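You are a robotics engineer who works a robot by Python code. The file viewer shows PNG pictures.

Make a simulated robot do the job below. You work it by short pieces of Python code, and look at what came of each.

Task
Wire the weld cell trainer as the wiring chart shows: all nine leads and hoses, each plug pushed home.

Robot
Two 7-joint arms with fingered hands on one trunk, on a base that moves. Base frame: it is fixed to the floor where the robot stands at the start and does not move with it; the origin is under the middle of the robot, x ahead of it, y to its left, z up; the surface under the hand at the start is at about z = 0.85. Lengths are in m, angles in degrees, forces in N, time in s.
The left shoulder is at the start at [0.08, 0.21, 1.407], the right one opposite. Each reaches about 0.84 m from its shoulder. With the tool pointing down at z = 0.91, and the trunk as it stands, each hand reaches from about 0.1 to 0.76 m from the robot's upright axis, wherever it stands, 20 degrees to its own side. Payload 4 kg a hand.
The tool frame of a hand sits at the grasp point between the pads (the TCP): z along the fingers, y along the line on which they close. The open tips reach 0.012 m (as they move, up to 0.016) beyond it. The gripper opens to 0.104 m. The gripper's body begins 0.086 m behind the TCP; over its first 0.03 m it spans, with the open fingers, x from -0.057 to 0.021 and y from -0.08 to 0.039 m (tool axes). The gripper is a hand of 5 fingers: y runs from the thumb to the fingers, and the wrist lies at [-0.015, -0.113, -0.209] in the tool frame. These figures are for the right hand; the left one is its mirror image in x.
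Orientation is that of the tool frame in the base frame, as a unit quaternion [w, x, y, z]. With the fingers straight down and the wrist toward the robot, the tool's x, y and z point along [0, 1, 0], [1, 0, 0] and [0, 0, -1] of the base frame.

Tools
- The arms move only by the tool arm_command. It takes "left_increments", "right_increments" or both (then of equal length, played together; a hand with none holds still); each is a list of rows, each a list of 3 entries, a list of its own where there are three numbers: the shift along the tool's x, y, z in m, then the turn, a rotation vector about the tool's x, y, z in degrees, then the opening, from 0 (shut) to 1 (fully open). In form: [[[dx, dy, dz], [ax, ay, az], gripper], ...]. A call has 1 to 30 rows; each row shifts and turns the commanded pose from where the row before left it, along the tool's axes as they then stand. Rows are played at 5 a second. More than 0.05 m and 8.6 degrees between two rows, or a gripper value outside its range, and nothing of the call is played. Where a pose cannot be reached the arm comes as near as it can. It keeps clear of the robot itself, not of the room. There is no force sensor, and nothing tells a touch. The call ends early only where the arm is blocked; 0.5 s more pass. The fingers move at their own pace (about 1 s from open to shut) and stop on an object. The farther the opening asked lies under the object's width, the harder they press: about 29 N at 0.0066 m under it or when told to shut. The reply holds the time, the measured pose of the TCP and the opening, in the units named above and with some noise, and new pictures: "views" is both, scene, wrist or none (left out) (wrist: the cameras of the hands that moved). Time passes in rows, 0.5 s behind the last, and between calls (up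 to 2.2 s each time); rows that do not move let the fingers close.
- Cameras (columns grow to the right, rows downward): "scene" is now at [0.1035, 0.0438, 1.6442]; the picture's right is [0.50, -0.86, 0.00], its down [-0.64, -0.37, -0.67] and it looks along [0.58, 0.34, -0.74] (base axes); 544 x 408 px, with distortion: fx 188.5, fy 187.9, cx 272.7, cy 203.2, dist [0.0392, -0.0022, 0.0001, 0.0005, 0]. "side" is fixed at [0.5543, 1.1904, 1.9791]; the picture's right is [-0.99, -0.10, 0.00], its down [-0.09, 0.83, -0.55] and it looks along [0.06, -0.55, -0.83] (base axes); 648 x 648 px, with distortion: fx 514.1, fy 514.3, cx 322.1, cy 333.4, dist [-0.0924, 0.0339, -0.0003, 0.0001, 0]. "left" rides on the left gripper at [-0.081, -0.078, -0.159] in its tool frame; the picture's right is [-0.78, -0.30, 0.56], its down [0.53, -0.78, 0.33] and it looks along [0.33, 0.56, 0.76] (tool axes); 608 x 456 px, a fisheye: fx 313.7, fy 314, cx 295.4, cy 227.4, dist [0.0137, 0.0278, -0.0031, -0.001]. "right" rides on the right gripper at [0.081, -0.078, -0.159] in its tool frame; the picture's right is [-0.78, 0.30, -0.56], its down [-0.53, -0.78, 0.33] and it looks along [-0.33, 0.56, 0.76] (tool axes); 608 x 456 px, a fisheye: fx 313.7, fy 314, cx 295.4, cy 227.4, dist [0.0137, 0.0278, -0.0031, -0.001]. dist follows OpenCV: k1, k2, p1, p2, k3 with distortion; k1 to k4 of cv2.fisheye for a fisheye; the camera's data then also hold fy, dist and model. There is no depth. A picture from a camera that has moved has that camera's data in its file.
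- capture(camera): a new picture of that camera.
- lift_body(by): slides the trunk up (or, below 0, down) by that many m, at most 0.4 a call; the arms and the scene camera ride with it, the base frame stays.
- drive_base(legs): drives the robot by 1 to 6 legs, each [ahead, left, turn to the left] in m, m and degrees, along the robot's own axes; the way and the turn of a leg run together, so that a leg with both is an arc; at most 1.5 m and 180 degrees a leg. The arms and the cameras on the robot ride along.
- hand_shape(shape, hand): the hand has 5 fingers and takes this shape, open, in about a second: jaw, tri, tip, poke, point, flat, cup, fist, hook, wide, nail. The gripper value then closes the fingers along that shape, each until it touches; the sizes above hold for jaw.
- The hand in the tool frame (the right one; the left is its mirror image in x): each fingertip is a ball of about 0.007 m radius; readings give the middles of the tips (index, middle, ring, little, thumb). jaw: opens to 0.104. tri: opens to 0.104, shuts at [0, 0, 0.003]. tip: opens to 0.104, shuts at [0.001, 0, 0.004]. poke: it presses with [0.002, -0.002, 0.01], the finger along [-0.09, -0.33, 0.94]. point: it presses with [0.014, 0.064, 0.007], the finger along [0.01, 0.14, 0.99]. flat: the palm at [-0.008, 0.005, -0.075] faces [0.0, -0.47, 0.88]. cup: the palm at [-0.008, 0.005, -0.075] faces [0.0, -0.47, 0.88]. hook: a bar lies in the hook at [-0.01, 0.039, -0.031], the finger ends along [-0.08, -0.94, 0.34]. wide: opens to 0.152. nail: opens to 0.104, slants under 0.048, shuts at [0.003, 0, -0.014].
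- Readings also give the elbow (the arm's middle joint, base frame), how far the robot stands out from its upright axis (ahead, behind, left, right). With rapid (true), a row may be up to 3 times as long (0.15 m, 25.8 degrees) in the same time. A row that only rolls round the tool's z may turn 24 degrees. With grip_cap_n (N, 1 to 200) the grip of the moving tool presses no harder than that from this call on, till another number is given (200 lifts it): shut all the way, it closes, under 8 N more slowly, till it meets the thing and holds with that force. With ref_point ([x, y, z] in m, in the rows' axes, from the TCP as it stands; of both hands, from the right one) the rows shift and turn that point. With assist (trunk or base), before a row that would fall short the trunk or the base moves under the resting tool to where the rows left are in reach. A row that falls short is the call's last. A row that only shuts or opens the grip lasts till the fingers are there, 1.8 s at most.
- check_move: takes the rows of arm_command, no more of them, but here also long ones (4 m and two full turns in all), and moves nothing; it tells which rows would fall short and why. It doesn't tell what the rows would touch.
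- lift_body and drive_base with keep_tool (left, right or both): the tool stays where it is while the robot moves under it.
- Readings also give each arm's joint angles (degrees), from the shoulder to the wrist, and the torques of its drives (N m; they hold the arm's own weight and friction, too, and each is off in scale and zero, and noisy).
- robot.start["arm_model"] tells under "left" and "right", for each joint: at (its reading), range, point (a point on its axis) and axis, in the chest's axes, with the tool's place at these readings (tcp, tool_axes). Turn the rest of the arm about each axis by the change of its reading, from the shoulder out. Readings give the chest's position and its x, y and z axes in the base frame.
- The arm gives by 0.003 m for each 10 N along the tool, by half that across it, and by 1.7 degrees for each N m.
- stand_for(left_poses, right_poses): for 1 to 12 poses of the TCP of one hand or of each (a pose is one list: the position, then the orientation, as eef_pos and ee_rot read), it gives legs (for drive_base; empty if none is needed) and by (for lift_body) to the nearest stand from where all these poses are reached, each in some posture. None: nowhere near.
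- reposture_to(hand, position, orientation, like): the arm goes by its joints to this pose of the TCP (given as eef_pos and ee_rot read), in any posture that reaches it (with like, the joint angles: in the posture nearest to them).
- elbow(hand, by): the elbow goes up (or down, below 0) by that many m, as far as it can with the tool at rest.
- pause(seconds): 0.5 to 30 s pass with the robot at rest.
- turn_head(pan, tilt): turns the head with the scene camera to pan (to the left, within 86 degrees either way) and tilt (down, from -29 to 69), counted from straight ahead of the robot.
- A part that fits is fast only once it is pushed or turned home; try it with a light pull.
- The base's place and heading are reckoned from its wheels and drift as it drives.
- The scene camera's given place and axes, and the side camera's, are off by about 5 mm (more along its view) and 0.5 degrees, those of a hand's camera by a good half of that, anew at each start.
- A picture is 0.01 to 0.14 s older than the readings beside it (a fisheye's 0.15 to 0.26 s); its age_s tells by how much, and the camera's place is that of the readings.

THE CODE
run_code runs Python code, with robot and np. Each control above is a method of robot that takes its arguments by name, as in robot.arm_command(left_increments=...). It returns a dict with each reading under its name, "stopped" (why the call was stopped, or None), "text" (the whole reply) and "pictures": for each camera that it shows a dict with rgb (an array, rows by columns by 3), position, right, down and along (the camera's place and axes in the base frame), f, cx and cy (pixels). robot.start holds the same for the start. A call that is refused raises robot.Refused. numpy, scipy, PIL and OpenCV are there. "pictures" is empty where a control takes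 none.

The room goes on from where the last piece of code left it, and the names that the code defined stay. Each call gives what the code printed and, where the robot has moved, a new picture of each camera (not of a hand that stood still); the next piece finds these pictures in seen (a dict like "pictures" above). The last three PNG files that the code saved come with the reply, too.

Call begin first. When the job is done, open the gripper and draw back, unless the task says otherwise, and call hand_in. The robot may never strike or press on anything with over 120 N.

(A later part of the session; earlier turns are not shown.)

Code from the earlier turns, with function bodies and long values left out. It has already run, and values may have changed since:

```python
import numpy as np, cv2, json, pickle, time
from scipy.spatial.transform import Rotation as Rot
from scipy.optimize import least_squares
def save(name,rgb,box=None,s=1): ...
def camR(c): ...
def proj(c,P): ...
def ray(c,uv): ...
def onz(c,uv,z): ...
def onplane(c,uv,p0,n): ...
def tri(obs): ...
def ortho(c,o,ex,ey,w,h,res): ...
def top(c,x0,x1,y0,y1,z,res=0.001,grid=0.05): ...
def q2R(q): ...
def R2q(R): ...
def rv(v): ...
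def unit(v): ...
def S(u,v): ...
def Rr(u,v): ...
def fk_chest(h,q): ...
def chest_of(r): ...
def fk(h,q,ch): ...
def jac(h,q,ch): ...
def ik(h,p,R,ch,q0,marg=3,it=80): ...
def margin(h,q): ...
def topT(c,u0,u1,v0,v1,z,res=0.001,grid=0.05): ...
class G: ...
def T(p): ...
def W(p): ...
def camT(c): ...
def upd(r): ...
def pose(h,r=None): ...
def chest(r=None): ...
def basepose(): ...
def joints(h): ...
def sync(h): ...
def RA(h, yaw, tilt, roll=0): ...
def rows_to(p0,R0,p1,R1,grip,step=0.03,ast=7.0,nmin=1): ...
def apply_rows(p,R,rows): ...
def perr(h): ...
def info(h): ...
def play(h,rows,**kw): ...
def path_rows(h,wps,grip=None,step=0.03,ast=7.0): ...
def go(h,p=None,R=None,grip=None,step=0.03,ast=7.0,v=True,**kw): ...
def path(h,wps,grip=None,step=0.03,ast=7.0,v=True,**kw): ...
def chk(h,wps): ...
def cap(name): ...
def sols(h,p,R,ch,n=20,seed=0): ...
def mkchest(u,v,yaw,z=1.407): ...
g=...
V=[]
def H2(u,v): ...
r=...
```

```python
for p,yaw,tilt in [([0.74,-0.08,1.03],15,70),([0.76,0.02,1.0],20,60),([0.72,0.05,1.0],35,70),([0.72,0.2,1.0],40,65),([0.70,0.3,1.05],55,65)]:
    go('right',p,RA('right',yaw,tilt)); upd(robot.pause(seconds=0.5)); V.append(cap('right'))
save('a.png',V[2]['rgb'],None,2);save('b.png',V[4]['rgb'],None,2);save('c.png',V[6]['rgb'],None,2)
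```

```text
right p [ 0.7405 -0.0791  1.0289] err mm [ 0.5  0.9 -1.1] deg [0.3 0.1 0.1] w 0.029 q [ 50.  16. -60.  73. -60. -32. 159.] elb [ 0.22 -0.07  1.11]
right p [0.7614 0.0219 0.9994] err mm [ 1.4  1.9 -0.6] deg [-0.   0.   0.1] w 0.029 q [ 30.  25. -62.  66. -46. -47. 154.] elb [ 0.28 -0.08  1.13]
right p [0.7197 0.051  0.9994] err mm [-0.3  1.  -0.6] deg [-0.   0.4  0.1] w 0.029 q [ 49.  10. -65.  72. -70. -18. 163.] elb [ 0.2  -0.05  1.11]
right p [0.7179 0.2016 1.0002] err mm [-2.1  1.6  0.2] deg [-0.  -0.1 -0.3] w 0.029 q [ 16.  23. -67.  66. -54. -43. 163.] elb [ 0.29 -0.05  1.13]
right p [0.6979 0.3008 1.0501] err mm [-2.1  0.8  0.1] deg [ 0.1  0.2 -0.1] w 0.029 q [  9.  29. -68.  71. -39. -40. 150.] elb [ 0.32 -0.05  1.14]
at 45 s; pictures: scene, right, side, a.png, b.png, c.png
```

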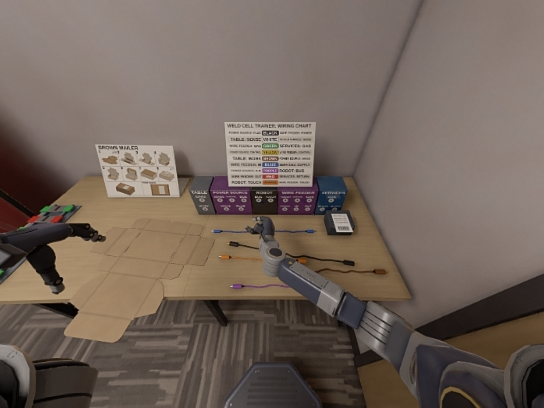

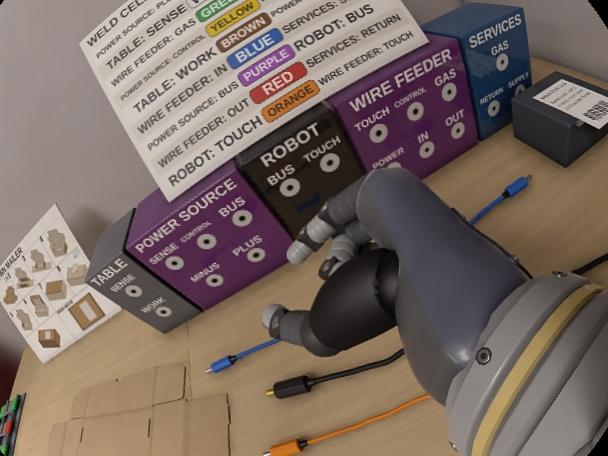

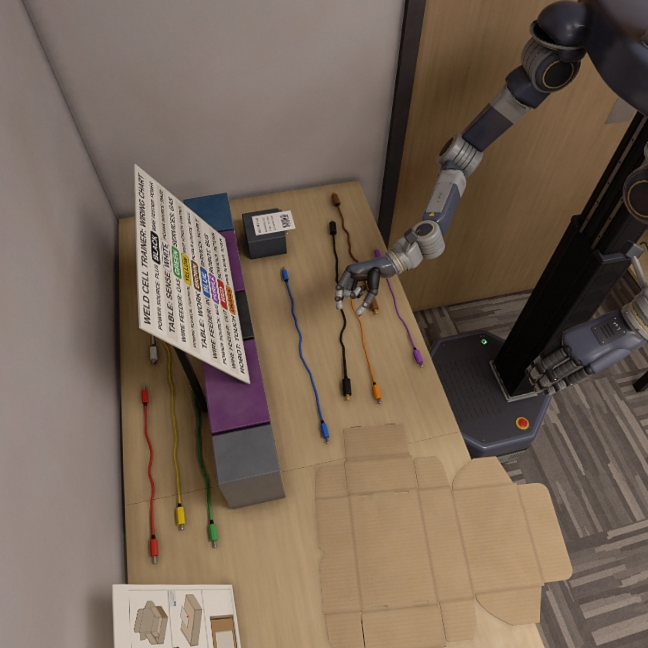

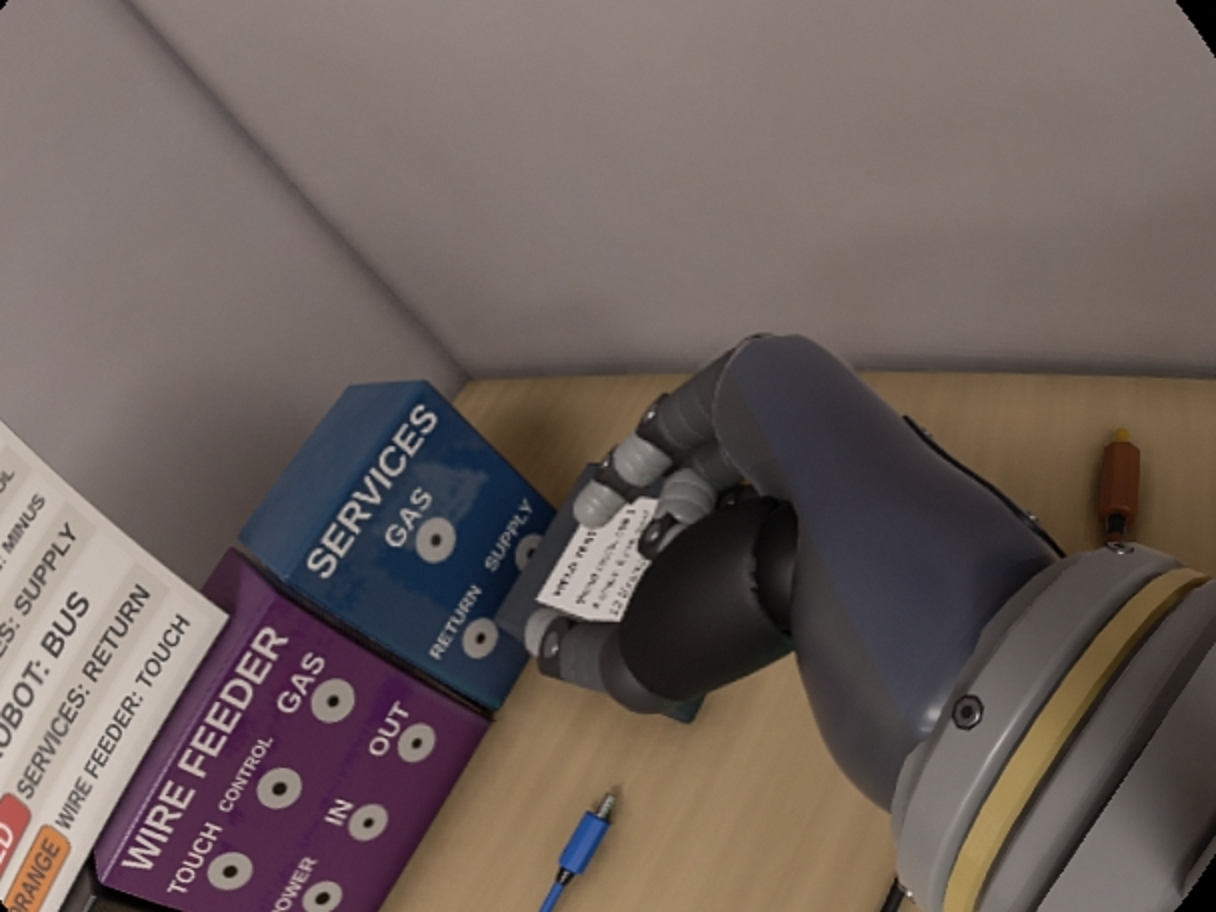

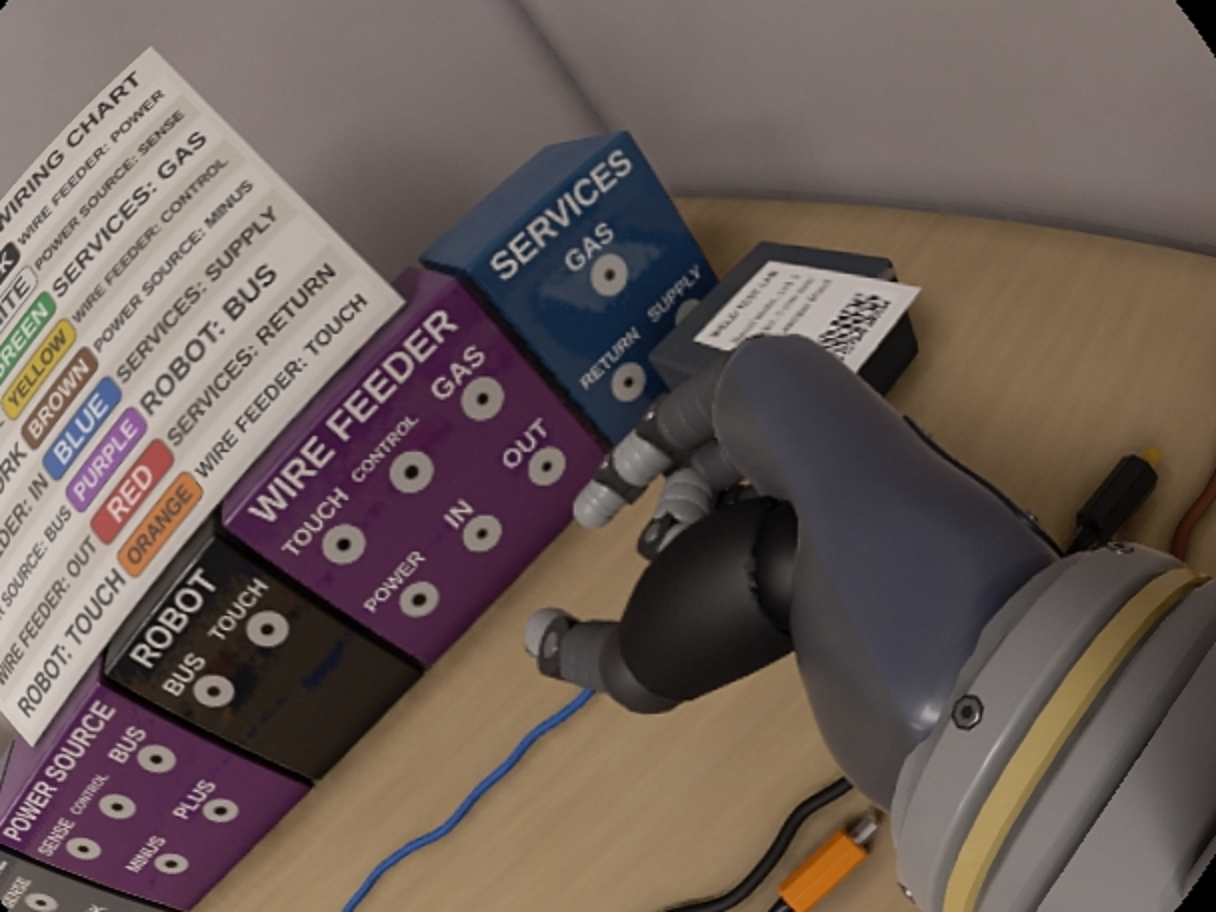

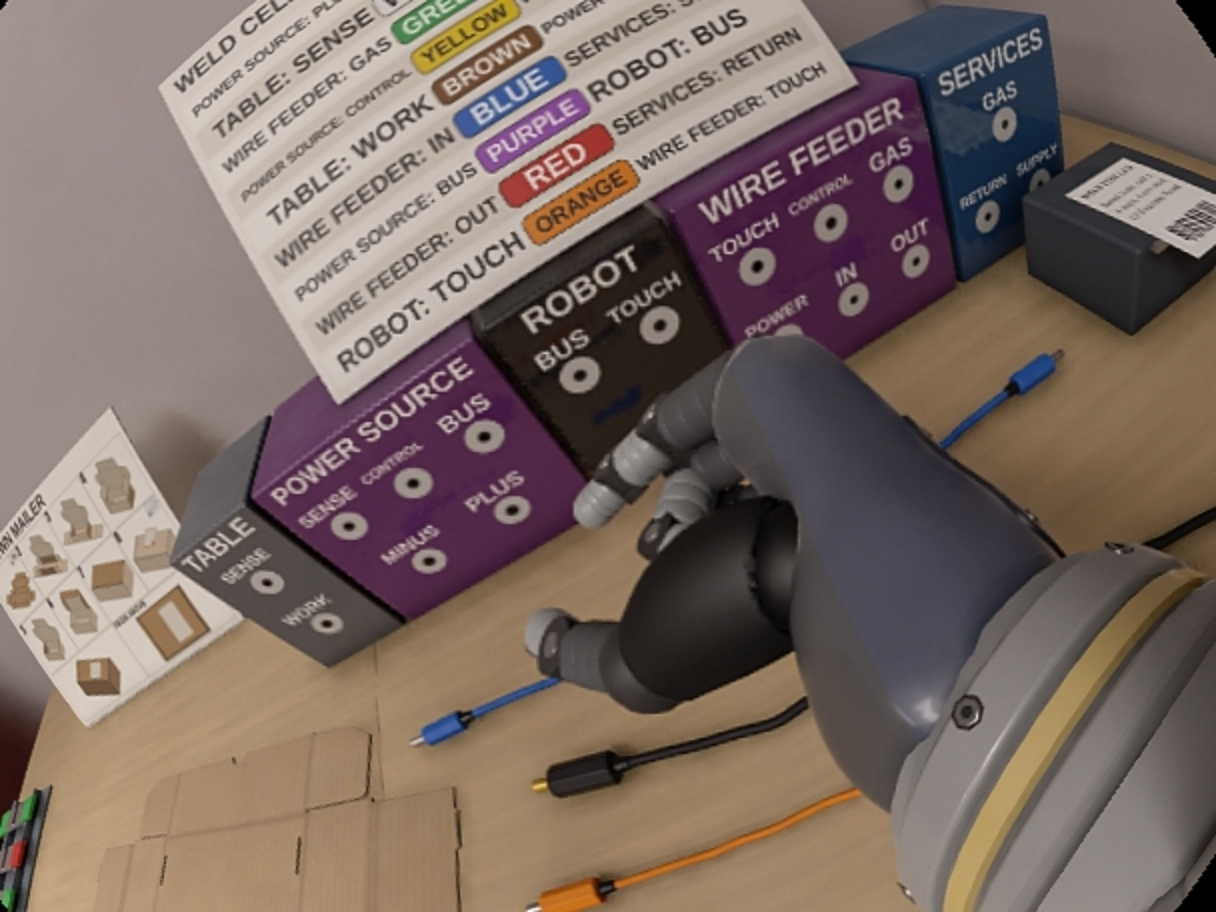

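```python
def face(c,v0,v1,z0,z1,u=0.925,res=0.0007):
    return ortho(c,[u,v1,z1],[0,-1,0],[0,0,-1],v1-v0,z1-z0,res)
save('a.png',np.vstack([face(V[i],-0.2,0.68,0.84,1.06) for i in [4,5,6]]))
for n,b in [('T sense',(267,582)),('T work',(326,623)),('P sense',(349,526)),('P ctl',(413,483)),('P bus',(484,436)),('P minus',(429,561)),('P plus',(512,510)),('R bus',(579,375)),('R touch',(659,325)),('W touch',(757,266)),('W ctl',(829,222)),('W gas',(898,184)),('W in',(852,299)),('W out',(915,261)),('S gas',(1003,124)),('S ret',(987,216))]:
    print(n,onplane(V[6],H2(*b),[0.925,0,0],np.array([1,0,0])))
print(V[6]['raw']); print(V[6]['st']['right_eef_pos'],V[6]['st']['right_ee_rot'])
for c in V:
    R=q2R(c['st']['right_ee_rot']);print((c['raw']['position']-np.array(c['st']['right_eef_pos']))@R, np.degrees(Rot.from_matrix(R.T@camR(c['raw'])).as_rotvec()))
```

```text
T sense [0.925  0.5892 0.9646]
T work [0.925  0.5896 0.8958]
P sense [0.925  0.4933 0.9654]
P ctl [0.925  0.4297 0.9661]
P bus [0.925  0.3663 0.9669]
P minus [0.925  0.4709 0.8963]
P plus [0.925  0.389  0.8975]
R bus [0.925  0.2887 0.9678]
R touch [0.925  0.226  0.9685]
W touch [0.925  0.1484 0.969 ]
W ctl [0.925  0.0877 0.9706]
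W gas [0.925  0.0254 0.97  ]
W in [0.925  0.0878 0.9025]
W out [0.925  0.0258 0.9025]
S gas [ 0.925  -0.0846  0.9717]
S ret [ 0.925  -0.0533  0.9039]
{'position': array([0.4566, 0.4284, 1.1914]), 'right': array([ 0.0535, -0.8805, -0.4709]), 'down': array([-0.7295,  0.2876, -0.6206]), 'along': array([ 0.6819,  0.3768, -0.627 ]), 'f': 313.7, 'cx': 295.4, 'cy': 227.4, 'fy': 314.0, 'dist': array([ 0.0137,  0.0278, -0.0031, -0.001 ]), 'model': 'fisheye', 'age_s': 0.217}
[0.5602, 0.5146, 1.0505] [-0.326, 0.674, 0.506, 0.428]
[ 0.0799 -0.077  -0.1591] [-38.6898  38.5447 143.5002]
[ 0.0818 -0.0777 -0.1599] [-38.7388  38.6439 143.7917]
[ 0.0818 -0.0772 -0.159 ] [-38.5717  38.5149 143.5951]
[ 0.0823 -0.0778 -0.1595] [-38.7008  38.489  143.7188]
[ 0.0811 -0.0766 -0.1603] [-38.5346  38.5329 143.6107]
[ 0.0825 -0.0759 -0.1604] [-38.6621  38.5732 143.6489]
[ 0.0805 -0.0768 -0.1601] [-38.6126  38.468  143.5722]
at 45 s; pictures: a.png
```

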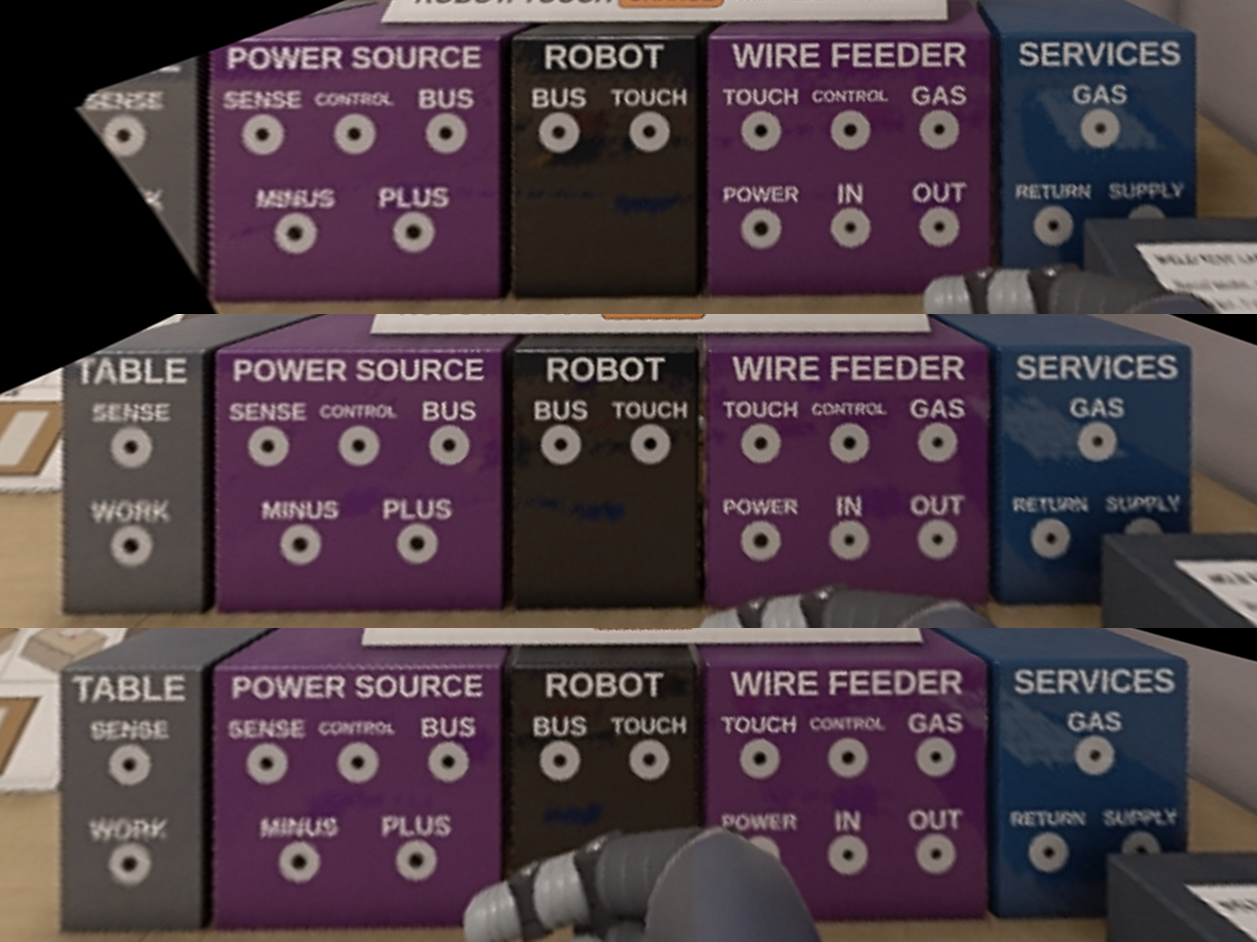

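```python
lib4=r'''
from scipy.ndimage import map_coordinates, gaussian_filter
def ring(c,P,search=0.012,res=0.0003,r0=0.0142,dbg=False):
    P=np.asarray(P,float); uv=proj(c,P); Hh,Ww=c['rgb'].shape[:2]
    if not(8<uv[0]<Ww-8 and 8<uv[1]<Hh-8): return None
    half=0.02+search; n=int(2*half/res)
    im=ortho(c,P+[0,half,half],[0,-1,0],[0,0,-1],2*half,2*half,res).astype(np.float32)
    gr=im.min(2)
    m=int(0.018/res); yy,xx=np.mgrid[-m:m+1,-m:m+1]; rr=np.hypot(xx,yy)*res
    tpl=((rr<r0)&(rr>0.004)).astype(np.float32); tpl=cv2.GaussianBlur(tpl,(0,0),2)
    sc=cv2.matchTemplate(gr,tpl,cv2.TM_CCOEFF_NORMED); _,mx,_,loc=cv2.minMaxLoc(sc)
    cx,cy=loc[0]+m,loc[1]+m
    grs=gaussian_filter(gr,1.0)
    an=np.linspace(0,2*np.pi,72,endpoint=False); rs=np.arange((r0-0.0035)/res,(r0+0.0035)/res,0.5)
    for it in range(2):
        pr=map_coordinates(grs,[cy+np.outer(np.sin(an),rs),cx+np.outer(np.cos(an),rs)],order=1)
        d=-np.gradient(pr,axis=1); d=np.maximum(d-0.5*d.max(1,keepdims=True),0); 
        re=(d*rs).sum(1)/(d.sum(1)+1e-9); ok=(pr[:,0]-pr[:,-1])>0.5*np.median(pr[:,0]-pr[:,-1])
        if ok.sum()<25: return None
        X=cx+re*np.cos(an);Y=cy+re*np.sin(an)
        s=least_squares(lambda z:(np.hypot(X-z[0],Y-z[1])-z[2])[ok],[cx,cy,r0/res],loss='cauchy',f_scale=1.0)
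        cx,cy,rad=s.x
    inl=(np.abs(s.fun)<2).sum()/72
    Q=P+[0,half-cx*res,half-cy*res]
    return dict(P=Q,uv=proj(c,Q),score=mx,inl=inl,rad=rad*res,im=im if dbg else None)
'''
open('lib4.py','w').write(lib4); exec(lib4)
SK={'T.sense':(0.588,1),'T.work':(0.588,0),'P.sense':(0.493,1),'P.control':(0.429,1),'P.bus':(0.366,1),'P.minus':(0.470,0),'P.plus':(0.389,0),'R.bus':(0.288,1),'R.touch':(0.225,1),'W.touch':(0.148,1),'W.control':(0.086,1),'W.gas':(0.024,1),'W.power':(0.148,0),'W.in':(0.086,0),'W.out':(0.024,0),'S.gas':(-0.087,1),'S.return':(-0.055,0),'S.supply':(-0.120,0)}
SK={k:np.array([0.925,v,0.968 if t else 0.90]) for k,(v,t) in SK.items()}
def detect(c,names=None,search=0.012,smin=0.75,imin=0.75):
    o={}
    for k in (names or SK):
        d=ring(c,SK[k],search)
        if d and d['score']>smin and d['inl']>imin: o[k]=d
    return o
for i,c in enumerate(V):
    c['det']=detect(c); print(i,{k:(round(d['score'],2),round(d['inl'],2),round(d['rad']*1000,1)) for k,d in c['det'].items()})
```

```text
0 {'P.bus': (0.94, np.float64(0.96), np.float64(13.6)), 'P.plus': (0.92, np.float64(0.89), np.float64(13.6)), 'R.bus': (0.96, np.float64(0.94), np.float64(13.7)), 'R.touch': (0.97, np.float64(0.94), np.float64(13.7)), 'W.touch': (0.96, np.float64(0.93), np.float64(13.6)), 'W.control': (0.97, np.float64(0.94), np.float64(13.6)), 'W.gas': (0.95, np.float64(0.94), np.float64(13.6)), 'W.power': (0.94, np.float64(0.97), np.float64(13.5)), 'W.in': (0.95, np.float64(0.89), np.float64(13.5)), 'W.out': (0.94, np.float64(0.86), np.float64(13.4)), 'S.gas': (0.91, np.float64(0.83), np.float64(13.4)), 'S.return': (0.95, np.float64(0.79), np.float64(13.6))}
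1 {'W.touch': (0.97, np.float64(1.0), np.float64(13.6)), 'W.control': (0.97, np.float64(1.0), np.float64(13.6)), 'W.gas': (0.95, np.float64(0.97), np.float64(13.6)), 'W.power': (0.94, np.float64(1.0), np.float64(13.6)), 'W.in': (0.97, np.float64(0.99), np.float64(13.6)), 'W.out': (0.95, np.float64(0.94), np.float64(13.6)), 'S.gas': (0.91, np.float64(0.96), np.float64(13.6)), 'S.return': (0.96, np.float64(1.0), np.float64(13.7))}
2 {'W.touch': (0.97, np.float64(1.0), np.float64(13.8)), 'W.control': (0.97, np.float64(1.0), np.float64(13.8)), 'W.gas': (0.96, np.float64(1.0), np.float64(13.7)), 'W.in': (0.98, np.float64(0.99), np.float64(13.8)), 'W.out': (0.97, np.float64(0.94), np.float64(13.7)), 'S.gas': (0.93, np.float64(0.96), np.float64(13.7)), 'S.return': (0.95, np.float64(1.0), np.float64(13.7))}
3 {'R.bus': (0.97, np.float64(0.96), np.float64(13.9)), 'R.touch': (0.98, np.float64(1.0), np.float64(13.8)), 'W.touch': (0.97, np.float64(1.0), np.float64(13.7)), 'W.control': (0.97, np.float64(1.0), np.float64(13.7)), 'W.gas': (0.96, np.float64(0.99), np.float64(13.6)), 'W.power': (0.95, np.float64(1.0), np.float64(13.7)), 'W.in': (0.97, np.float64(0.99), np.float64(13.7)), 'W.out': (0.96, np.float64(0.93), np.float64(13.6)), 'S.gas': (0.92, np.float64(0.99), np.float64(13.6)), 'S.return': (0.96, np.float64(1.0), np.float64(13.6))}
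4 {'P.sense': (0.96, np.float64(0.99), np.float64(14.1)), 'P.control': (0.97, np.float64(1.0), np.float64(14.0)), 'P.bus': (0.96, np.float64(0.96), np.float64(13.9)), 'P.minus': (0.93, np.float64(0.97), np.float64(14.1)), 'P.plus': (0.93, np.float64(1.0), np.float64(14.0)), 'R.bus': (0.96, np.float64(0.96), np.float64(13.9)), 'R.touch': (0.98, np.float64(1.0), np.float64(13.8)), 'W.touch': (0.97, np.float64(1.0), np.float64(13.7)), 'W.control': (0.97, np.float64(1.0), np.float64(13.7)), 'W.gas': (0.96, np.float64(1.0), np.float64(13.7)), 'W.power': (0.95, np.float64(0.99), np.float64(13.8)), 'W.in': (0.97, np.float64(0.99), np.float64(13.6)), 'W.out': (0.97, np.float64(0.97), np.float64(13.7)), 'S.gas': (0.93, np.float64(1.0), np.float64(13.6)), 'S.return': (0.96, np.float64(1.0), np.float64(13.8))}
5 {'T.sense': (0.91, np.float64(1.0), np.float64(13.9)), 'T.work': (0.84, np.float64(0.94), np.float64(13.9)), 'P.sense': (0.97, np.float64(1.0), np.float64(13.9)), 'P.control': (0.98, np.float64(1.0), np.float64(13.9)), 'P.bus': (0.96, np.float64(0.96), np.float64(13.8)), 'P.minus': (0.94, np.float64(0.97), np.float64(13.9)), 'P.plus': (0.93, np.float64(1.0), np.float64(13.8)), 'R.bus': (0.96, np.float64(0.96), np.float64(13.7)), 'R.touch': (0.98, np.float64(1.0), np.float64(13.7)), 'W.touch': (0.97, np.float64(1.0), np.float64(13.7)), 'W.control': (0.97, np.float64(1.0), np.float64(13.6)), 'W.gas': (0.96, np.float64(0.99), np.float64(13.6)), 'W.power': (0.95, np.float64(1.0), np.float64(13.7)), 'W.in': (0.97, np.float64(0.97), np.float64(13.6)), 'W.out': (0.96, np.float64(0.93), np.float64(13.6)), 'S.gas': (0.94, np.float64(0.94), np.float64(13.6)), 'S.return': (0.97, np.float64(0.94), np.float64(13.6))}
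6 {'T.sense': (0.93, np.float64(0.96), np.float64(14.0)), 'T.work': (0.86, np.float64(0.82), np.float64(13.9)), 'P.sense': (0.97, np.float64(1.0), np.float64(13.9)), 'P.control': (0.98, np.float64(1.0), np.float64(14.0)), 'P.bus': (0.96, np.float64(0.96), np.float64(13.8)), 'P.minus': (0.94, np.float64(0.9), np.float64(13.9)), 'P.plus': (0.94, np.float64(1.0), np.float64(13.9)), 'R.bus': (0.96, np.float64(0.96), np.float64(13.8)), 'R.touch': (0.98, np.float64(1.0), np.float64(13.8)), 'W.touch': (0.97, np.float64(1.0), np.float64(13.7)), 'W.control': (0.97, np.float64(1.0), np.float64(13.6)), 'W.gas': (0.95, np.float64(0.97), np.float64(13.5)), 'W.in': (0.97, np.float64(0.99), np.float64(13.6)), 'W.out': (0.96, np.float64(0.94), np.float64(13.5)), 'S.gas': (0.93, np.float64(0.99), np.float64(13.5)), 'S.return': (0.97, np.float64(1.0), np.float64(13.6))}
at 45 s; pictures: none, as the robot has not moved
```

```python
for p,yaw,tilt,roll in [([0.72,0.3,1.05],70,30,0),([0.76,0.25,1.0],45,15,0),([0.78,0.15,0.99],10,30,0),([0.80,0.05,0.98],0,45,0),([0.78,0.05,1.02],0,50,-25),([0.70,0.15,1.10],30,40,15)]:
    go('right',p,RA('right',yaw,tilt,roll)); upd(robot.pause(seconds=0.5)); c=cap('right'); c['det']=detect(c); V.append(c); print(len(c['det']))
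save('a.png',V[-3]['rgb'],None,2)
chk('left',[([0.55,0.6,1.2],RA('left',-60,30)),([0.68,0.5,1.05],RA('left',-20,50))])
```

```text
right p [0.7199 0.3019 1.049 ] err mm [-0.1  1.9 -1. ] deg [ 0.1 -0.  -0. ] w 0.029 q [  4.  55. -75.  64.  14. -56. 102.] elb [ 0.43 -0.03  1.23]
14
right p [0.7594 0.2511 0.9988] err mm [-0.6  1.1 -1.2] deg [-0.2  0.  -0. ] w 0.029 q [-16.  62. -68.  32.  16. -69. 110.] elb [0.44 0.05 1.26]
12
right p [0.7799 0.1512 0.9878] err mm [-0.1  1.2 -2.2] deg [-0.2  0.2  0.1] w 0.029 q [-13.  59. -68.  28.   8. -76. 145.] elb [0.44 0.04 1.24]
10
right p [0.7995 0.0525 0.9796] err mm [-0.5  2.5 -0.4] deg [0. 0. 0.] w 0.029 q [ -1.  53. -74.  34.  -3. -72. 164.] elb [ 0.42 -0.01  1.22]
8
right p [0.78   0.0506 1.0191] err mm [ 0.   0.6 -0.9] deg [ 0.  -0.1  0.1] w 0.029 q [ -8.  52. -82.  29. -15. -87. 164.] elb [0.42 0.01 1.22]
8
right p [0.6982 0.1513 1.0995] err mm [-1.8  1.3 -0.5] deg [-0.1  0.1  0.1] w 0.029 q [ 25.  51. -77.  89.  12. -82. 134.] elb [ 0.39 -0.11  1.21]
17
every row is in reach
left fingertips at the last pose, as now bent (base frame): [[0.483, 0.752, 1.053], [0.473, 0.753, 1.039], [0.459, 0.754, 1.029], [0.435, 0.752, 1.029], [0.477, 0.635, 1.049]]
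at 59 s; pictures: scene, right, side, a.png
```

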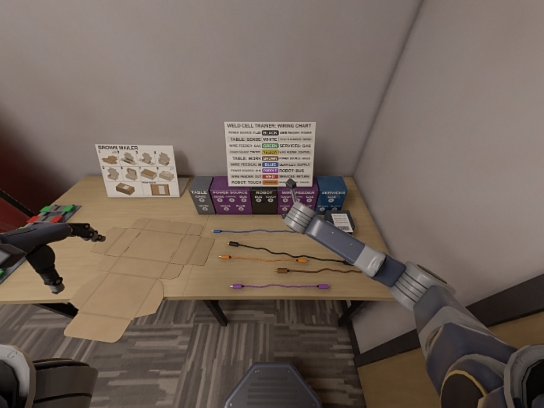

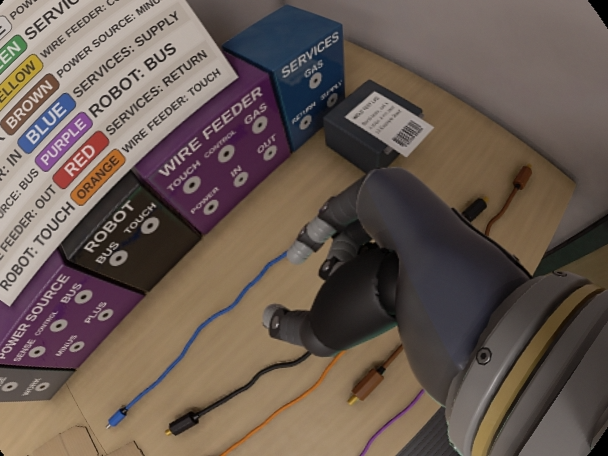

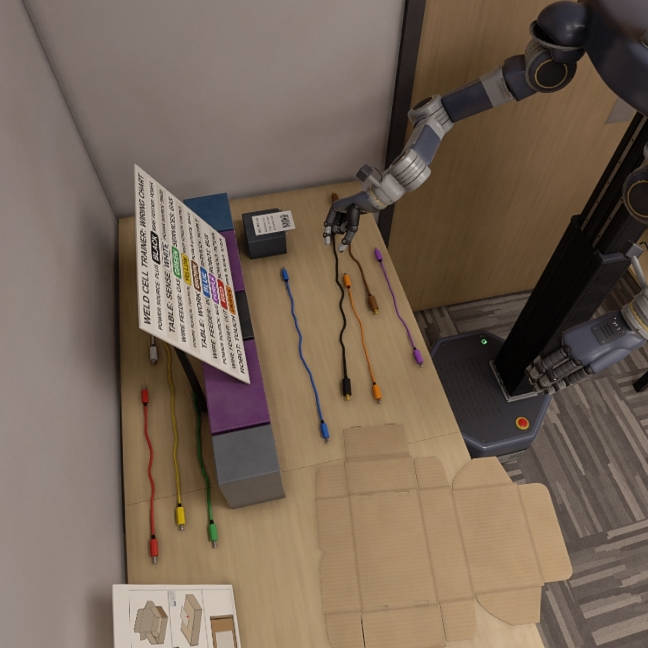

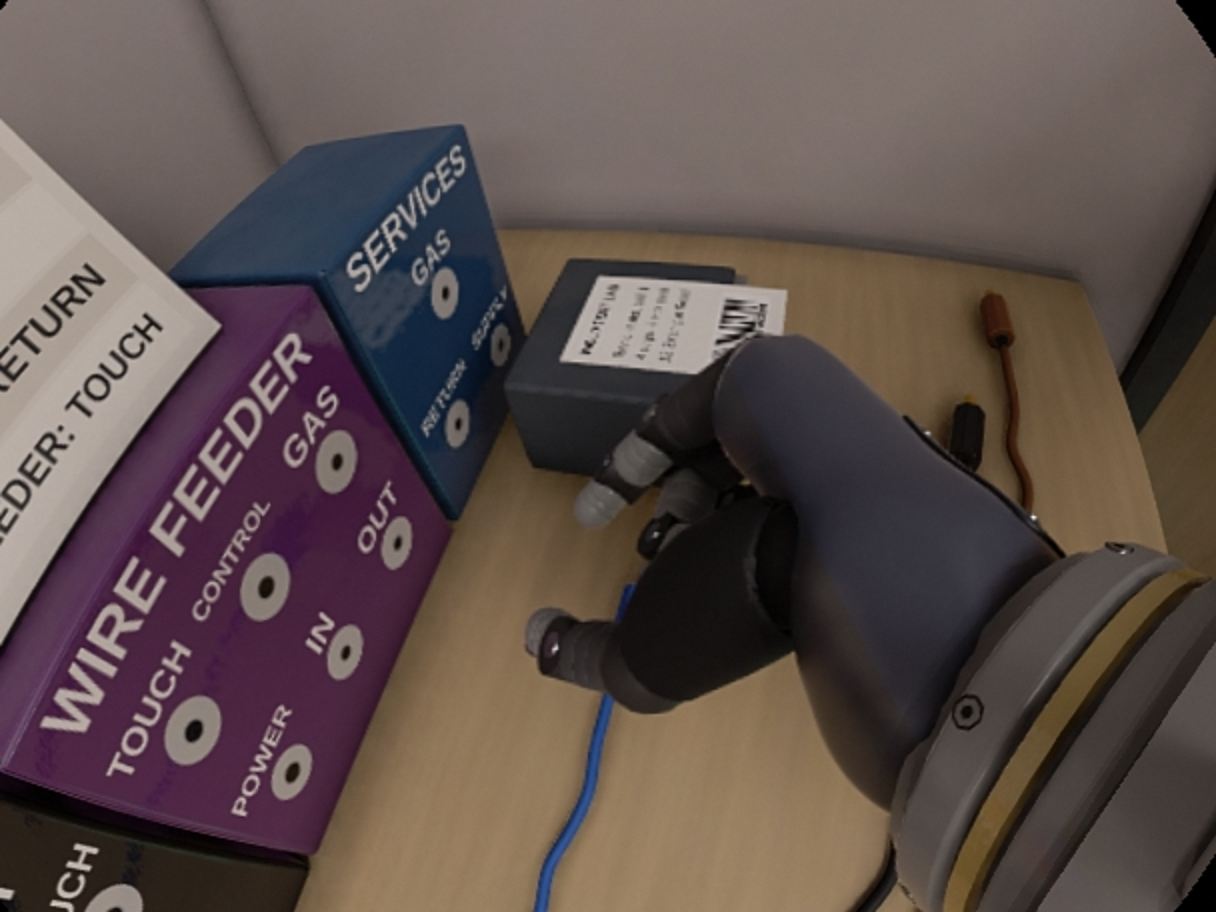

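```python
go('right',[0.58,-0.05,1.2],RA('right',60,25))
upd(robot.hand_shape(shape='tip',hand='left'))
VL=[]
for p,yaw,tilt,roll in [([0.55,0.6,1.2],-60,30,0),([0.68,0.5,1.05],-20,50,0),([0.76,0.5,1.0],-15,60,0),([0.72,0.35,1.02],-40,65,0),([0.74,0.3,1.02],-60,25,0),([0.79,0.4,0.99],-10,35,0),([0.76,0.45,1.04],-10,50,20)]:
    go('left',p,RA('left',yaw,tilt,roll),grip=0.3); upd(robot.pause(seconds=0.5)); c=cap('left'); c['det']=detect(c); VL.append(c); print(len(c['det']))
save('a.png',VL[2]['rgb'],None,2)
```

```text
right p [ 0.5782 -0.0515  1.1981] err mm [-1.8 -1.5 -1.9] deg [ 0.1 -0.1 -0.1] w 0.029 q [ 80.  66. -83. 122.  45. -74.  77.] elb [ 0.22 -0.27  1.28]
left p [0.5478 0.5982 1.1986] err mm [-2.2 -1.8 -1.4] deg [ 0.1  0.  -0. ] w 0.03 q [-85. -50. 115. 110.  61. -76.  36.] elb [0.14 0.63 1.2 ]
12
left p [0.6766 0.4997 1.048 ] err mm [-3.4 -0.3 -2. ] deg [ 0.5 -0.1  0. ] w 0.0292 q [-106.  -24.   91.   94.  -21.  -52.  118.] elb [0.19 0.54 1.13]
11
left p [0.6757 0.5009 1.0488] err mm [-84.3   0.9  48.8] deg [ 3.2  9.4 -4.9] w 0.0292 q [-105.  -24.   91.   94.  -21.  -52.  118.] elb [0.19 0.54 1.13]
11
left p [0.627  0.3519 1.0688] err mm [-93.    1.9  48.8] deg [ 3.   9.4 -4.8] w 0.0292 q [-92. -25.  67. 106. -10. -41. 109.] elb [0.16 0.55 1.14]
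17
left p [0.6418 0.3013 1.0646] err mm [-98.2   1.3  44.6] deg [ 3.3  9.9 -4.9] w 0.0292 q [-55.  33.  56.  94. -24. -77.  24.] elb [0.26 0.28 1.15]
15
left p [0.6958 0.3968 1.0294] err mm [-94.2  -3.2  39.4] deg [ 3.4  9.5 -5.3] w 0.0292 q [-53.  37.  61.  77. -62. -63.  83.] elb [0.27 0.27 1.16]
8
left p [0.6788 0.4462 1.0858] err mm [-81.2  -3.8  45.8] deg [ 3.3  9.5 -5.1] w 0.0292 q [-63.  16.  60.  92. -65. -50.  94.] elb [0.2  0.34 1.11]
8
at 79 s; pictures: scene, right, left, side, a.png
```

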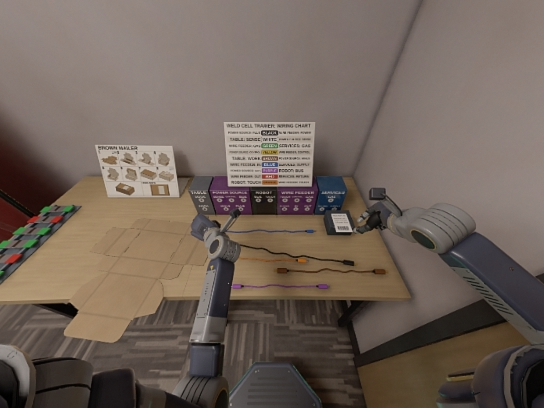

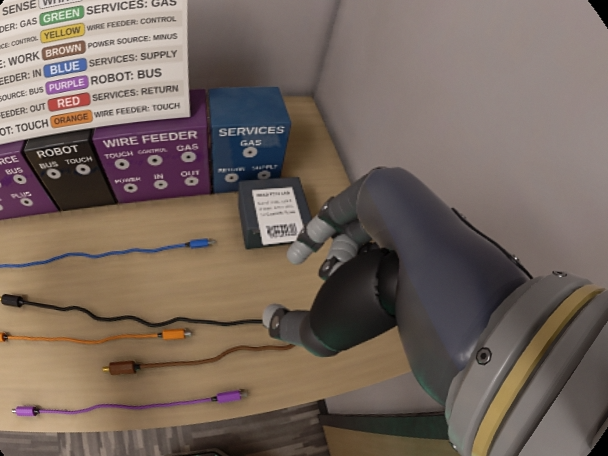

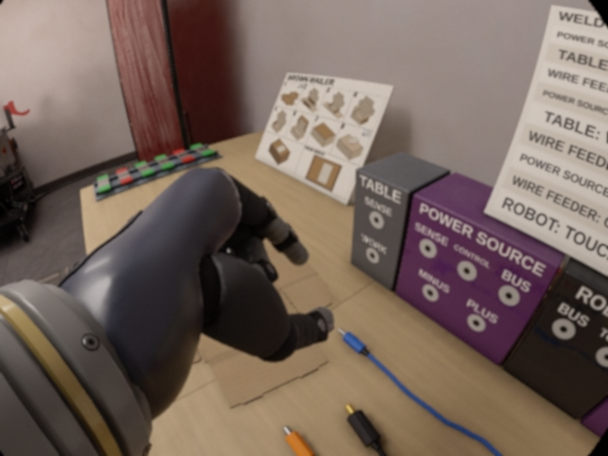

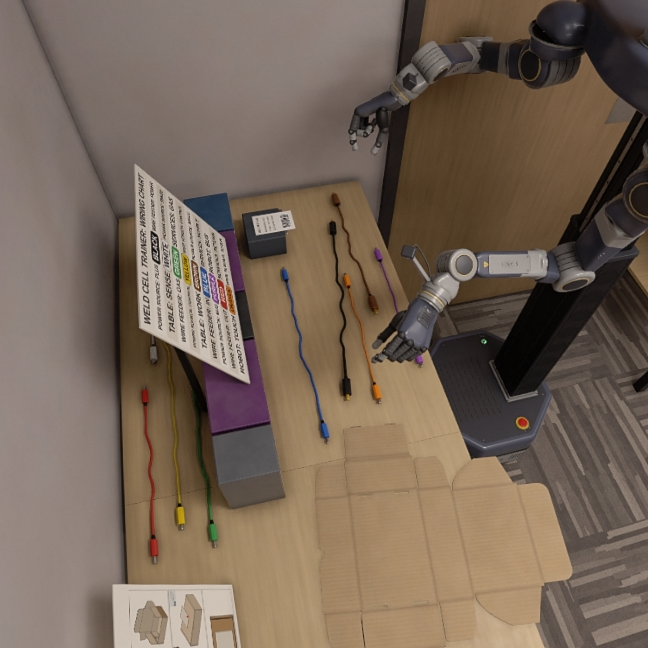

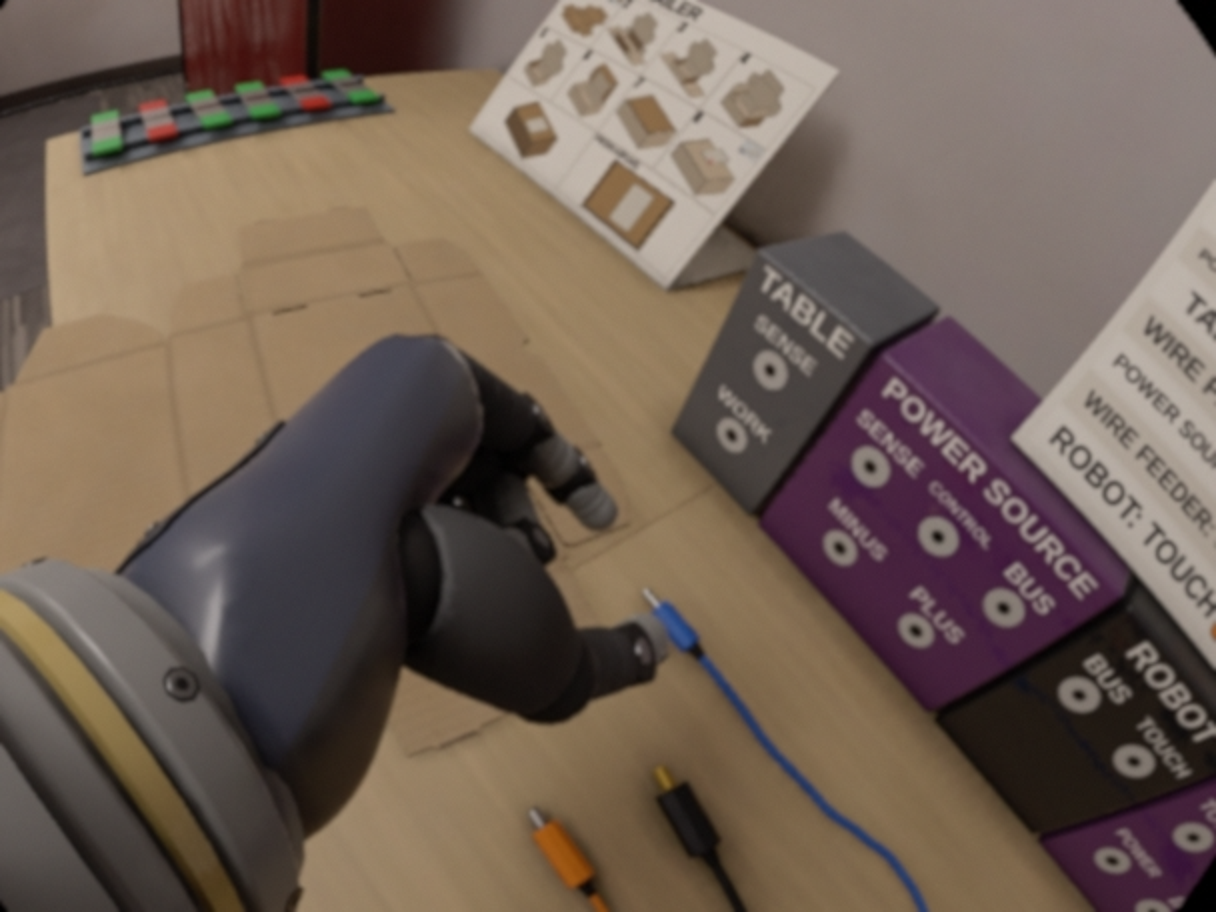

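```python
lib5=r'''
KNOWN=set(robot.start.keys())|{"right joints allow a turn about the tool's z of","left joints allow a turn about the tool's z of"}
def extra(r):
    return [l for l in r['text'].split('\n') if l.split(':')[0] not in KNOWN]
def play(h,rows,check=True,tol=0.012,**kw):
    for i in range(0,len(rows),30):
        ch=rows[i:i+30]
        if check:
            rc=robot.check_move(**{h+'_increments':ch})
            if 'every row is in reach' not in rc['text']:
                print(rc['text'][:900]); raise RuntimeError('not in reach')
        r=upd(robot.arm_command(**{h+'_increments':ch},**kw))
        g.cmd[h]=apply_rows(*g.cmd[h],ch); g.grip[h]=ch[-1][2]
        ex=extra(r)
        if ex: print('EXTRA',ex)
        e,a=perr(h)
        if r.get('stopped') or np.linalg.norm(e)>tol*1000 or np.linalg.norm(a)>5:
            info(h); sync(h); raise RuntimeError('stopped or short')
    return r
def camfix(c,x):
    cc=dict(c); R=camR(c); cc['position']=np.asarray(c['position'])+R@x[:3]; R=R@rv(x[3:6])
    cc['right'],cc['down'],cc['along']=R.T; return cc
def cam_from_eef(c,h,HE):
    p,R=pose(h,c['st']); cc=dict(c); cc['position']=p+R@HE[0]; cc['right'],cc['down'],cc['along']=(R@HE[1]).T; return cc
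'''
open('lib5.py','w').write(lib5); exec(lib5)
sync('left');sync('right')
names=list(SK); 
HE0={}
for h,VV in [('right',V),('left',VL)]:
    ps=[];Rs=[]
    for c in VV:
        p,R=pose(h,c['st']); ps.append((c['position']-p)@R); Rs.append(R.T@camR(c))
    HE0[h]=(np.mean(ps,0),Rot.from_matrix(Rs).mean().as_matrix()); print(h,HE0[h][0],np.std(ps,0))
def BA(views,use_eef=False):
    nv=len(views)
    def unpack(x): return {'right':x[:6],'left':x[6:12]},x[12:12+54].reshape(18,3),x[66:].reshape(nv,6)
    base=[cam_from_eef(c,h,HE0[h]) if use_eef else c for h,c in views]
    def f(x):
        he,dS,dv=unpack(x); S=np.array([SK[k] for k in names])+dS; out=[]
        for i,(h,c) in enumerate(views):
            ks=list(c['det']); cc=camfix(camfix(base[i],he[h]),dv[i])
            out.append(((proj(cc,S[[names.index(k) for k in ks]])-np.array([c['det'][k]['uv'] for k in ks]))/0.15).ravel())
        out+= [(dv/[.0006,.0006,.0006,.1,.1,.1]).ravel(),x[:12]/np.tile([.004]*3+[.4]*3,2),dS.ravel()/0.05]
        return np.concatenate(out)
    s=least_squares(f,np.zeros(66+6*nv),x_scale=np.r_[np.tile([.001]*3+[.1]*3,2),[.001]*54,np.tile([.001]*3+[.1]*3,nv)],loss='soft_l1',f_scale=2)
    he,dS,dv=unpack(s.x); n=sum(len(c['det']) for h,c in views)*2
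    sd=np.sqrt(np.diag(np.linalg.inv(s.jac.T@s.jac)))
    print('rms px',np.sqrt(np.mean(s.fun[:n]**2))*.15,'dv std',dv.std(0),'\nhe',he,'\nsd',sd[:12])
    return he,{k:SK[k]+dS[i] for i,k in enumerate(names)},dv
views=[('right',c) for c in V]+[('left',c) for c in VL]
he1,S1,dv1=BA(views); he2,S2,dv2=BA(views,True)
for k in names: print(k,S1[k],S2[k])
```

```text
right [ 0.0812 -0.0773 -0.1601] [0.0009 0.0009 0.0007]
left [-0.0814 -0.0785 -0.1588] [0.0003 0.0008 0.0009]
rms px 0.0408887959151014 dv std [0.0004 0.0004 0.0008 0.0494 0.0594 0.1564] 
he {'right': array([ 0.0001,  0.0024, -0.002 , -0.11  ,  0.0326, -0.1022]), 'left': array([-0.003 ,  0.0013,  0.0023, -0.2417, -0.0871, -0.1027])} 
sd [0.0005 0.0006 0.0006 0.0626 0.0677 0.0719 0.0007 0.0006 0.0007 0.077  0.0777 0.076 ]
rms px 0.04092780167904118 dv std [0.0003 0.0004 0.0005 0.0549 0.0333 0.1291] 
he {'right': array([ 0.0009,  0.0035, -0.0017, -0.1109,  0.0165, -0.066 ]), 'left': array([-0.0035,  0.0018,  0.0029, -0.2635, -0.0796, -0.0469])} 
sd [0.0005 0.0005 0.0006 0.062  0.0668 0.0704 0.0006 0.0006 0.0006 0.0766 0.0741 0.0754]
T.sense [0.9138 0.5829 0.9683] [0.9132 0.5829 0.9675]
T.work [0.9138 0.583  0.9004] [0.9132 0.583  0.8996]
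P.sense [0.9153 0.4899 0.9683] [0.9146 0.4899 0.9675]
P.control [0.9162 0.4278 0.9684] [0.9155 0.4279 0.9675]
P.bus [0.9171 0.3658 0.9684] [0.9164 0.3659 0.9674]
P.minus [0.9156 0.4679 0.9004] [0.9149 0.468  0.8995]
P.plus [0.9168 0.388  0.9003] [0.9161 0.3881 0.8994]
R.bus [0.9182 0.2888 0.9685] [0.9174 0.2889 0.9674]
R.touch [0.919  0.2268 0.9686] [0.9183 0.2269 0.9674]
W.touch [0.9201 0.1497 0.9687] [0.9194 0.1499 0.9674]
W.control [0.921  0.0878 0.9687] [0.9203 0.0879 0.9675]
W.gas [0.9219 0.0258 0.9687] [0.9212 0.0258 0.9674]
W.power [0.9202 0.1498 0.9006] [0.9196 0.1499 0.8994]
W.in [0.921  0.0878 0.9008] [0.9203 0.0879 0.8995]
W.out [0.9219 0.0258 0.9008] [0.9213 0.0258 0.8994]
S.gas [ 0.9235 -0.0872  0.9688] [ 0.9228 -0.0873  0.9674]
S.return [ 0.9231 -0.0542  0.9008] [ 0.9224 -0.0542  0.8994]
S.supply [ 0.9247 -0.1208  0.9003] [ 0.9237 -0.1204  0.8993]
at 79 s; pictures: none, as the robot has not moved
```

```python
lib6=r'''
SKv={'T.sense':(0.583,1),'T.work':(0.583,0),'P.sense':(0.490,1),'P.control':(0.428,1),'P.bus':(0.366,1),'P.minus':(0.468,0),'P.plus':(0.388,0),'R.bus':(0.289,1),'R.touch':(0.227,1),'W.touch':(0.150,1),'W.control':(0.088,1),'W.gas':(0.026,1),'W.power':(0.150,0),'W.in':(0.088,0),'W.out':(0.026,0),'S.gas':(-0.087,1),'S.return':(-0.054,0),'S.supply':(-0.120,0)}
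SK={k:np.array([0.92,v,0.968 if t else 0.90]) for k,(v,t) in SKv.items()}
def detect(c,names=None,search=0.012,smin=0.75,imin=0.75):
    o={}
    for k in (names or SK):
        d=ring(c,SK[k],search)
        if d and d['score']>smin and d['inl']>imin and abs(d['rad']-0.0137)<0.0012: o[k]=d
    return o
def recam(c,h):
    cc=cam_from_eef(c,h,HE[h]); cc['h']=h; return cc
def cap(name):
    r=upd(robot.capture(camera=name)); c=camT(r['pictures'][name]); c['raw']={k:v for k,v in r['pictures'][name].items() if k!='rgb'}
    c['st']={k:v for k,v in g.st.items() if k not in('pictures','text')}
    if name in('left','right'): c=recam(c,name)
    return c
def pnp(c,det=None,sp=0.0015,sa=0.2,v=False):
    det=det if det is not None else detect(c); ks=list(det)
    if not ks: return c
    S=np.array([SK[k] for k in ks]); U=np.array([det[k]['uv'] for k in ks])
    f=lambda x:np.r_[((proj(camfix(c,x),S)-U)/0.1).ravel(),x/([sp]*3+[sa]*3)]
    s=least_squares(f,np.zeros(6),x_scale=[.001]*3+[.1]*3,loss='soft_l1',f_scale=3)
    cc=camfix(c,s.x); cc['det']=det
    if v: print('pnp n',len(ks),'rms',round(float(np.sqrt(np.mean(s.fun[:-6]**2))*.1),3),'dp mm',((cc['position']-c['position'])*1000).round(1),'da',(camR(c)@s.x[3:]).round(2))
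    return cc
def setframe(dyaw,dt,piv):
    # a point believed at p (old frame) is really at Rz(dyaw)(p-piv)+piv+dt
    Rz=rv([0,0,dyaw]); cw={h:(W(g.cmd[h][0]),g.RT@g.cmd[h][1]) for h in g.cmd}
    pw=W(piv); g.RT=g.RT@Rz.T; g.t=pw-g.RT@(np.asarray(piv)+dt)
    for h in cw: g.cmd[h]=(T(cw[h][0]),g.RT.T@cw[h][1])
def register(cs,search=0.02,syaw=1.0):
    piv=np.array([0.92,0.25,0.93]); dets=[detect(c,search=search) for c in cs]
    def f(x):
        out=[]
        for c,d in zip(cs,dets):
            if not d: continue
            S=np.array([SK[k] for k in d]); S=(S-piv-x[:3])@rv([0,0,x[3]])+piv
            out.append(((proj(c,S)-np.array([d[k]['uv'] for k in d]))/0.5).ravel())
        return np.r_[np.concatenate(out),x/[.01,.01,.001,syaw]]
    s=least_squares(f,np.zeros(4),x_scale=[.001]*3+[.1],loss='soft_l1')
    print('register n',[len(d) for d in dets],'shift mm',(s.x[:3]*1000).round(1),'yaw',s.x[3].round(2),'rms',(np.sqrt(np.mean(s.fun[:-4]**2))*.5).round(2))
    setframe(s.x[3],s.x[:3],piv)
'''
open('lib6.py','w').write(lib6); exec(lib6)
HE={h:(HE0[h][0]+HE0[h][1]@he2[h][:3],HE0[h][1]@rv(he2[h][3:])) for h in HE0}
print(HE)
register([recam(c,h) for h,c in views])
V=[pnp(recam(c,'right'),v=True) for c in V]; VL=[pnp(recam(c,'left'),v=True) for c in VL]
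print(basepose())
pickle.dump(dict(HE=HE,V=V,VL=VL,RT=g.RT,t=g.t),open('cal.pkl','wb'))
save('a.png',V[1]['rgb'],(160,180,320,330),6); save('b.png',V[6]['rgb'],(490,50,608,180),7); save('c.png',V[-1]['rgb'],(300,60,460,200),6)
```

```text
{'right': (array([ 0.0793, -0.0807, -0.1607]), array([[-0.7753, -0.5348, -0.3359],
       [ 0.2963, -0.7777,  0.5545],
       [-0.5578,  0.3304,  0.7614]])), 'left': (array([-0.0767, -0.0772, -0.158 ]), array([[-0.7759,  0.5331,  0.3374],
       [-0.295 , -0.7792,  0.553 ],
       [ 0.5577,  0.3296,  0.7618]]))}
register n [12, 8, 8, 10, 16, 17, 16, 14, 12, 10, 8, 8, 17, 13, 11, 11, 17, 15, 8, 8] shift mm [ 2.  -0.   0.6] yaw -0.82 rms 0.59
pnp n 11 rms 0.043 dp mm [-1.2  0.5 -0.2] da [-0.07  0.08  0.22]
pnp n 8 rms 0.039 dp mm [-0.2  0.7  0.6] da [-0.06  0.35  0.42]
pnp n 8 rms 0.03 dp mm [1.2 0.6 0. ] da [-0.09  0.01 -0.1 ]
pnp n 10 rms 0.037 dp mm [0.1 0.2 1.1] da [ 0.1   0.08 -0.08]
pnp n 15 rms 0.033 dp mm [ 0.2  0.5 -0.6] da [ 0.04 -0.12 -0.07]
pnp n 17 rms 0.043 dp mm [ 0.3 -1.   0.8] da [-0.01  0.07 -0.01]
pnp n 16 rms 0.057 dp mm [ 0.3 -0.3 -0.7] da [ 0.03  0.02 -0.05]
pnp n 15 rms 0.046 dp mm [-0.3  0.1 -0.7] da [0.02 0.04 0.09]
pnp n 12 rms 0.052 dp mm [ 0.3 -0.1  0.4] da [ 0.04 -0.01 -0.13]
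pnp n 9 rms 0.03 dp mm [ 1.1  0.5 -0. ] da [-0.08  0.1  -0.04]
pnp n 8 rms 0.029 dp mm [ 0.5 -0.2 -0.3] da [-0.04  0.1   0.03]
pnp n 8 rms 0.032 dp mm [ 0.8  0.5 -0.4] da [-0.01  0.06 -0.11]
pnp n 18 rms 0.04 dp mm [ 1.  -0.2 -0.1] da [ 0.01 -0.02  0.04]
pnp n 11 rms 0.045 dp mm [ 0.1 -0.4 -0.2] da [-0.01 -0.06  0.  ]
pnp n 11 rms 0.046 dp mm [-0.8  0.9  0.7] da [-0.16  0.03 -0.03]
pnp n 11 rms 0.058 dp mm [ 0.3 -0.3 -0.5] da [ 0.09  0.06 -0.05]
pnp n 17 rms 0.044 dp mm [ 0.2 -0.3 -0.1] da [ 0.05 -0.02  0.07]
pnp n 16 rms 0.045 dp mm [-0.7 -0.2  0.3] da [ 0.    0.06 -0.03]
pnp n 8 rms 0.048 dp mm [-0.5  0.9  0.1] da [-0.05 -0.09 -0.05]
pnp n 8 rms 0.03 dp mm [ 0.7  0.8 -0.2] da [-0.1   0.06  0.07]
[ 0.1028  0.2143 -0.0233]
at 79 s; pictures: a.png, b.png, c.png
```

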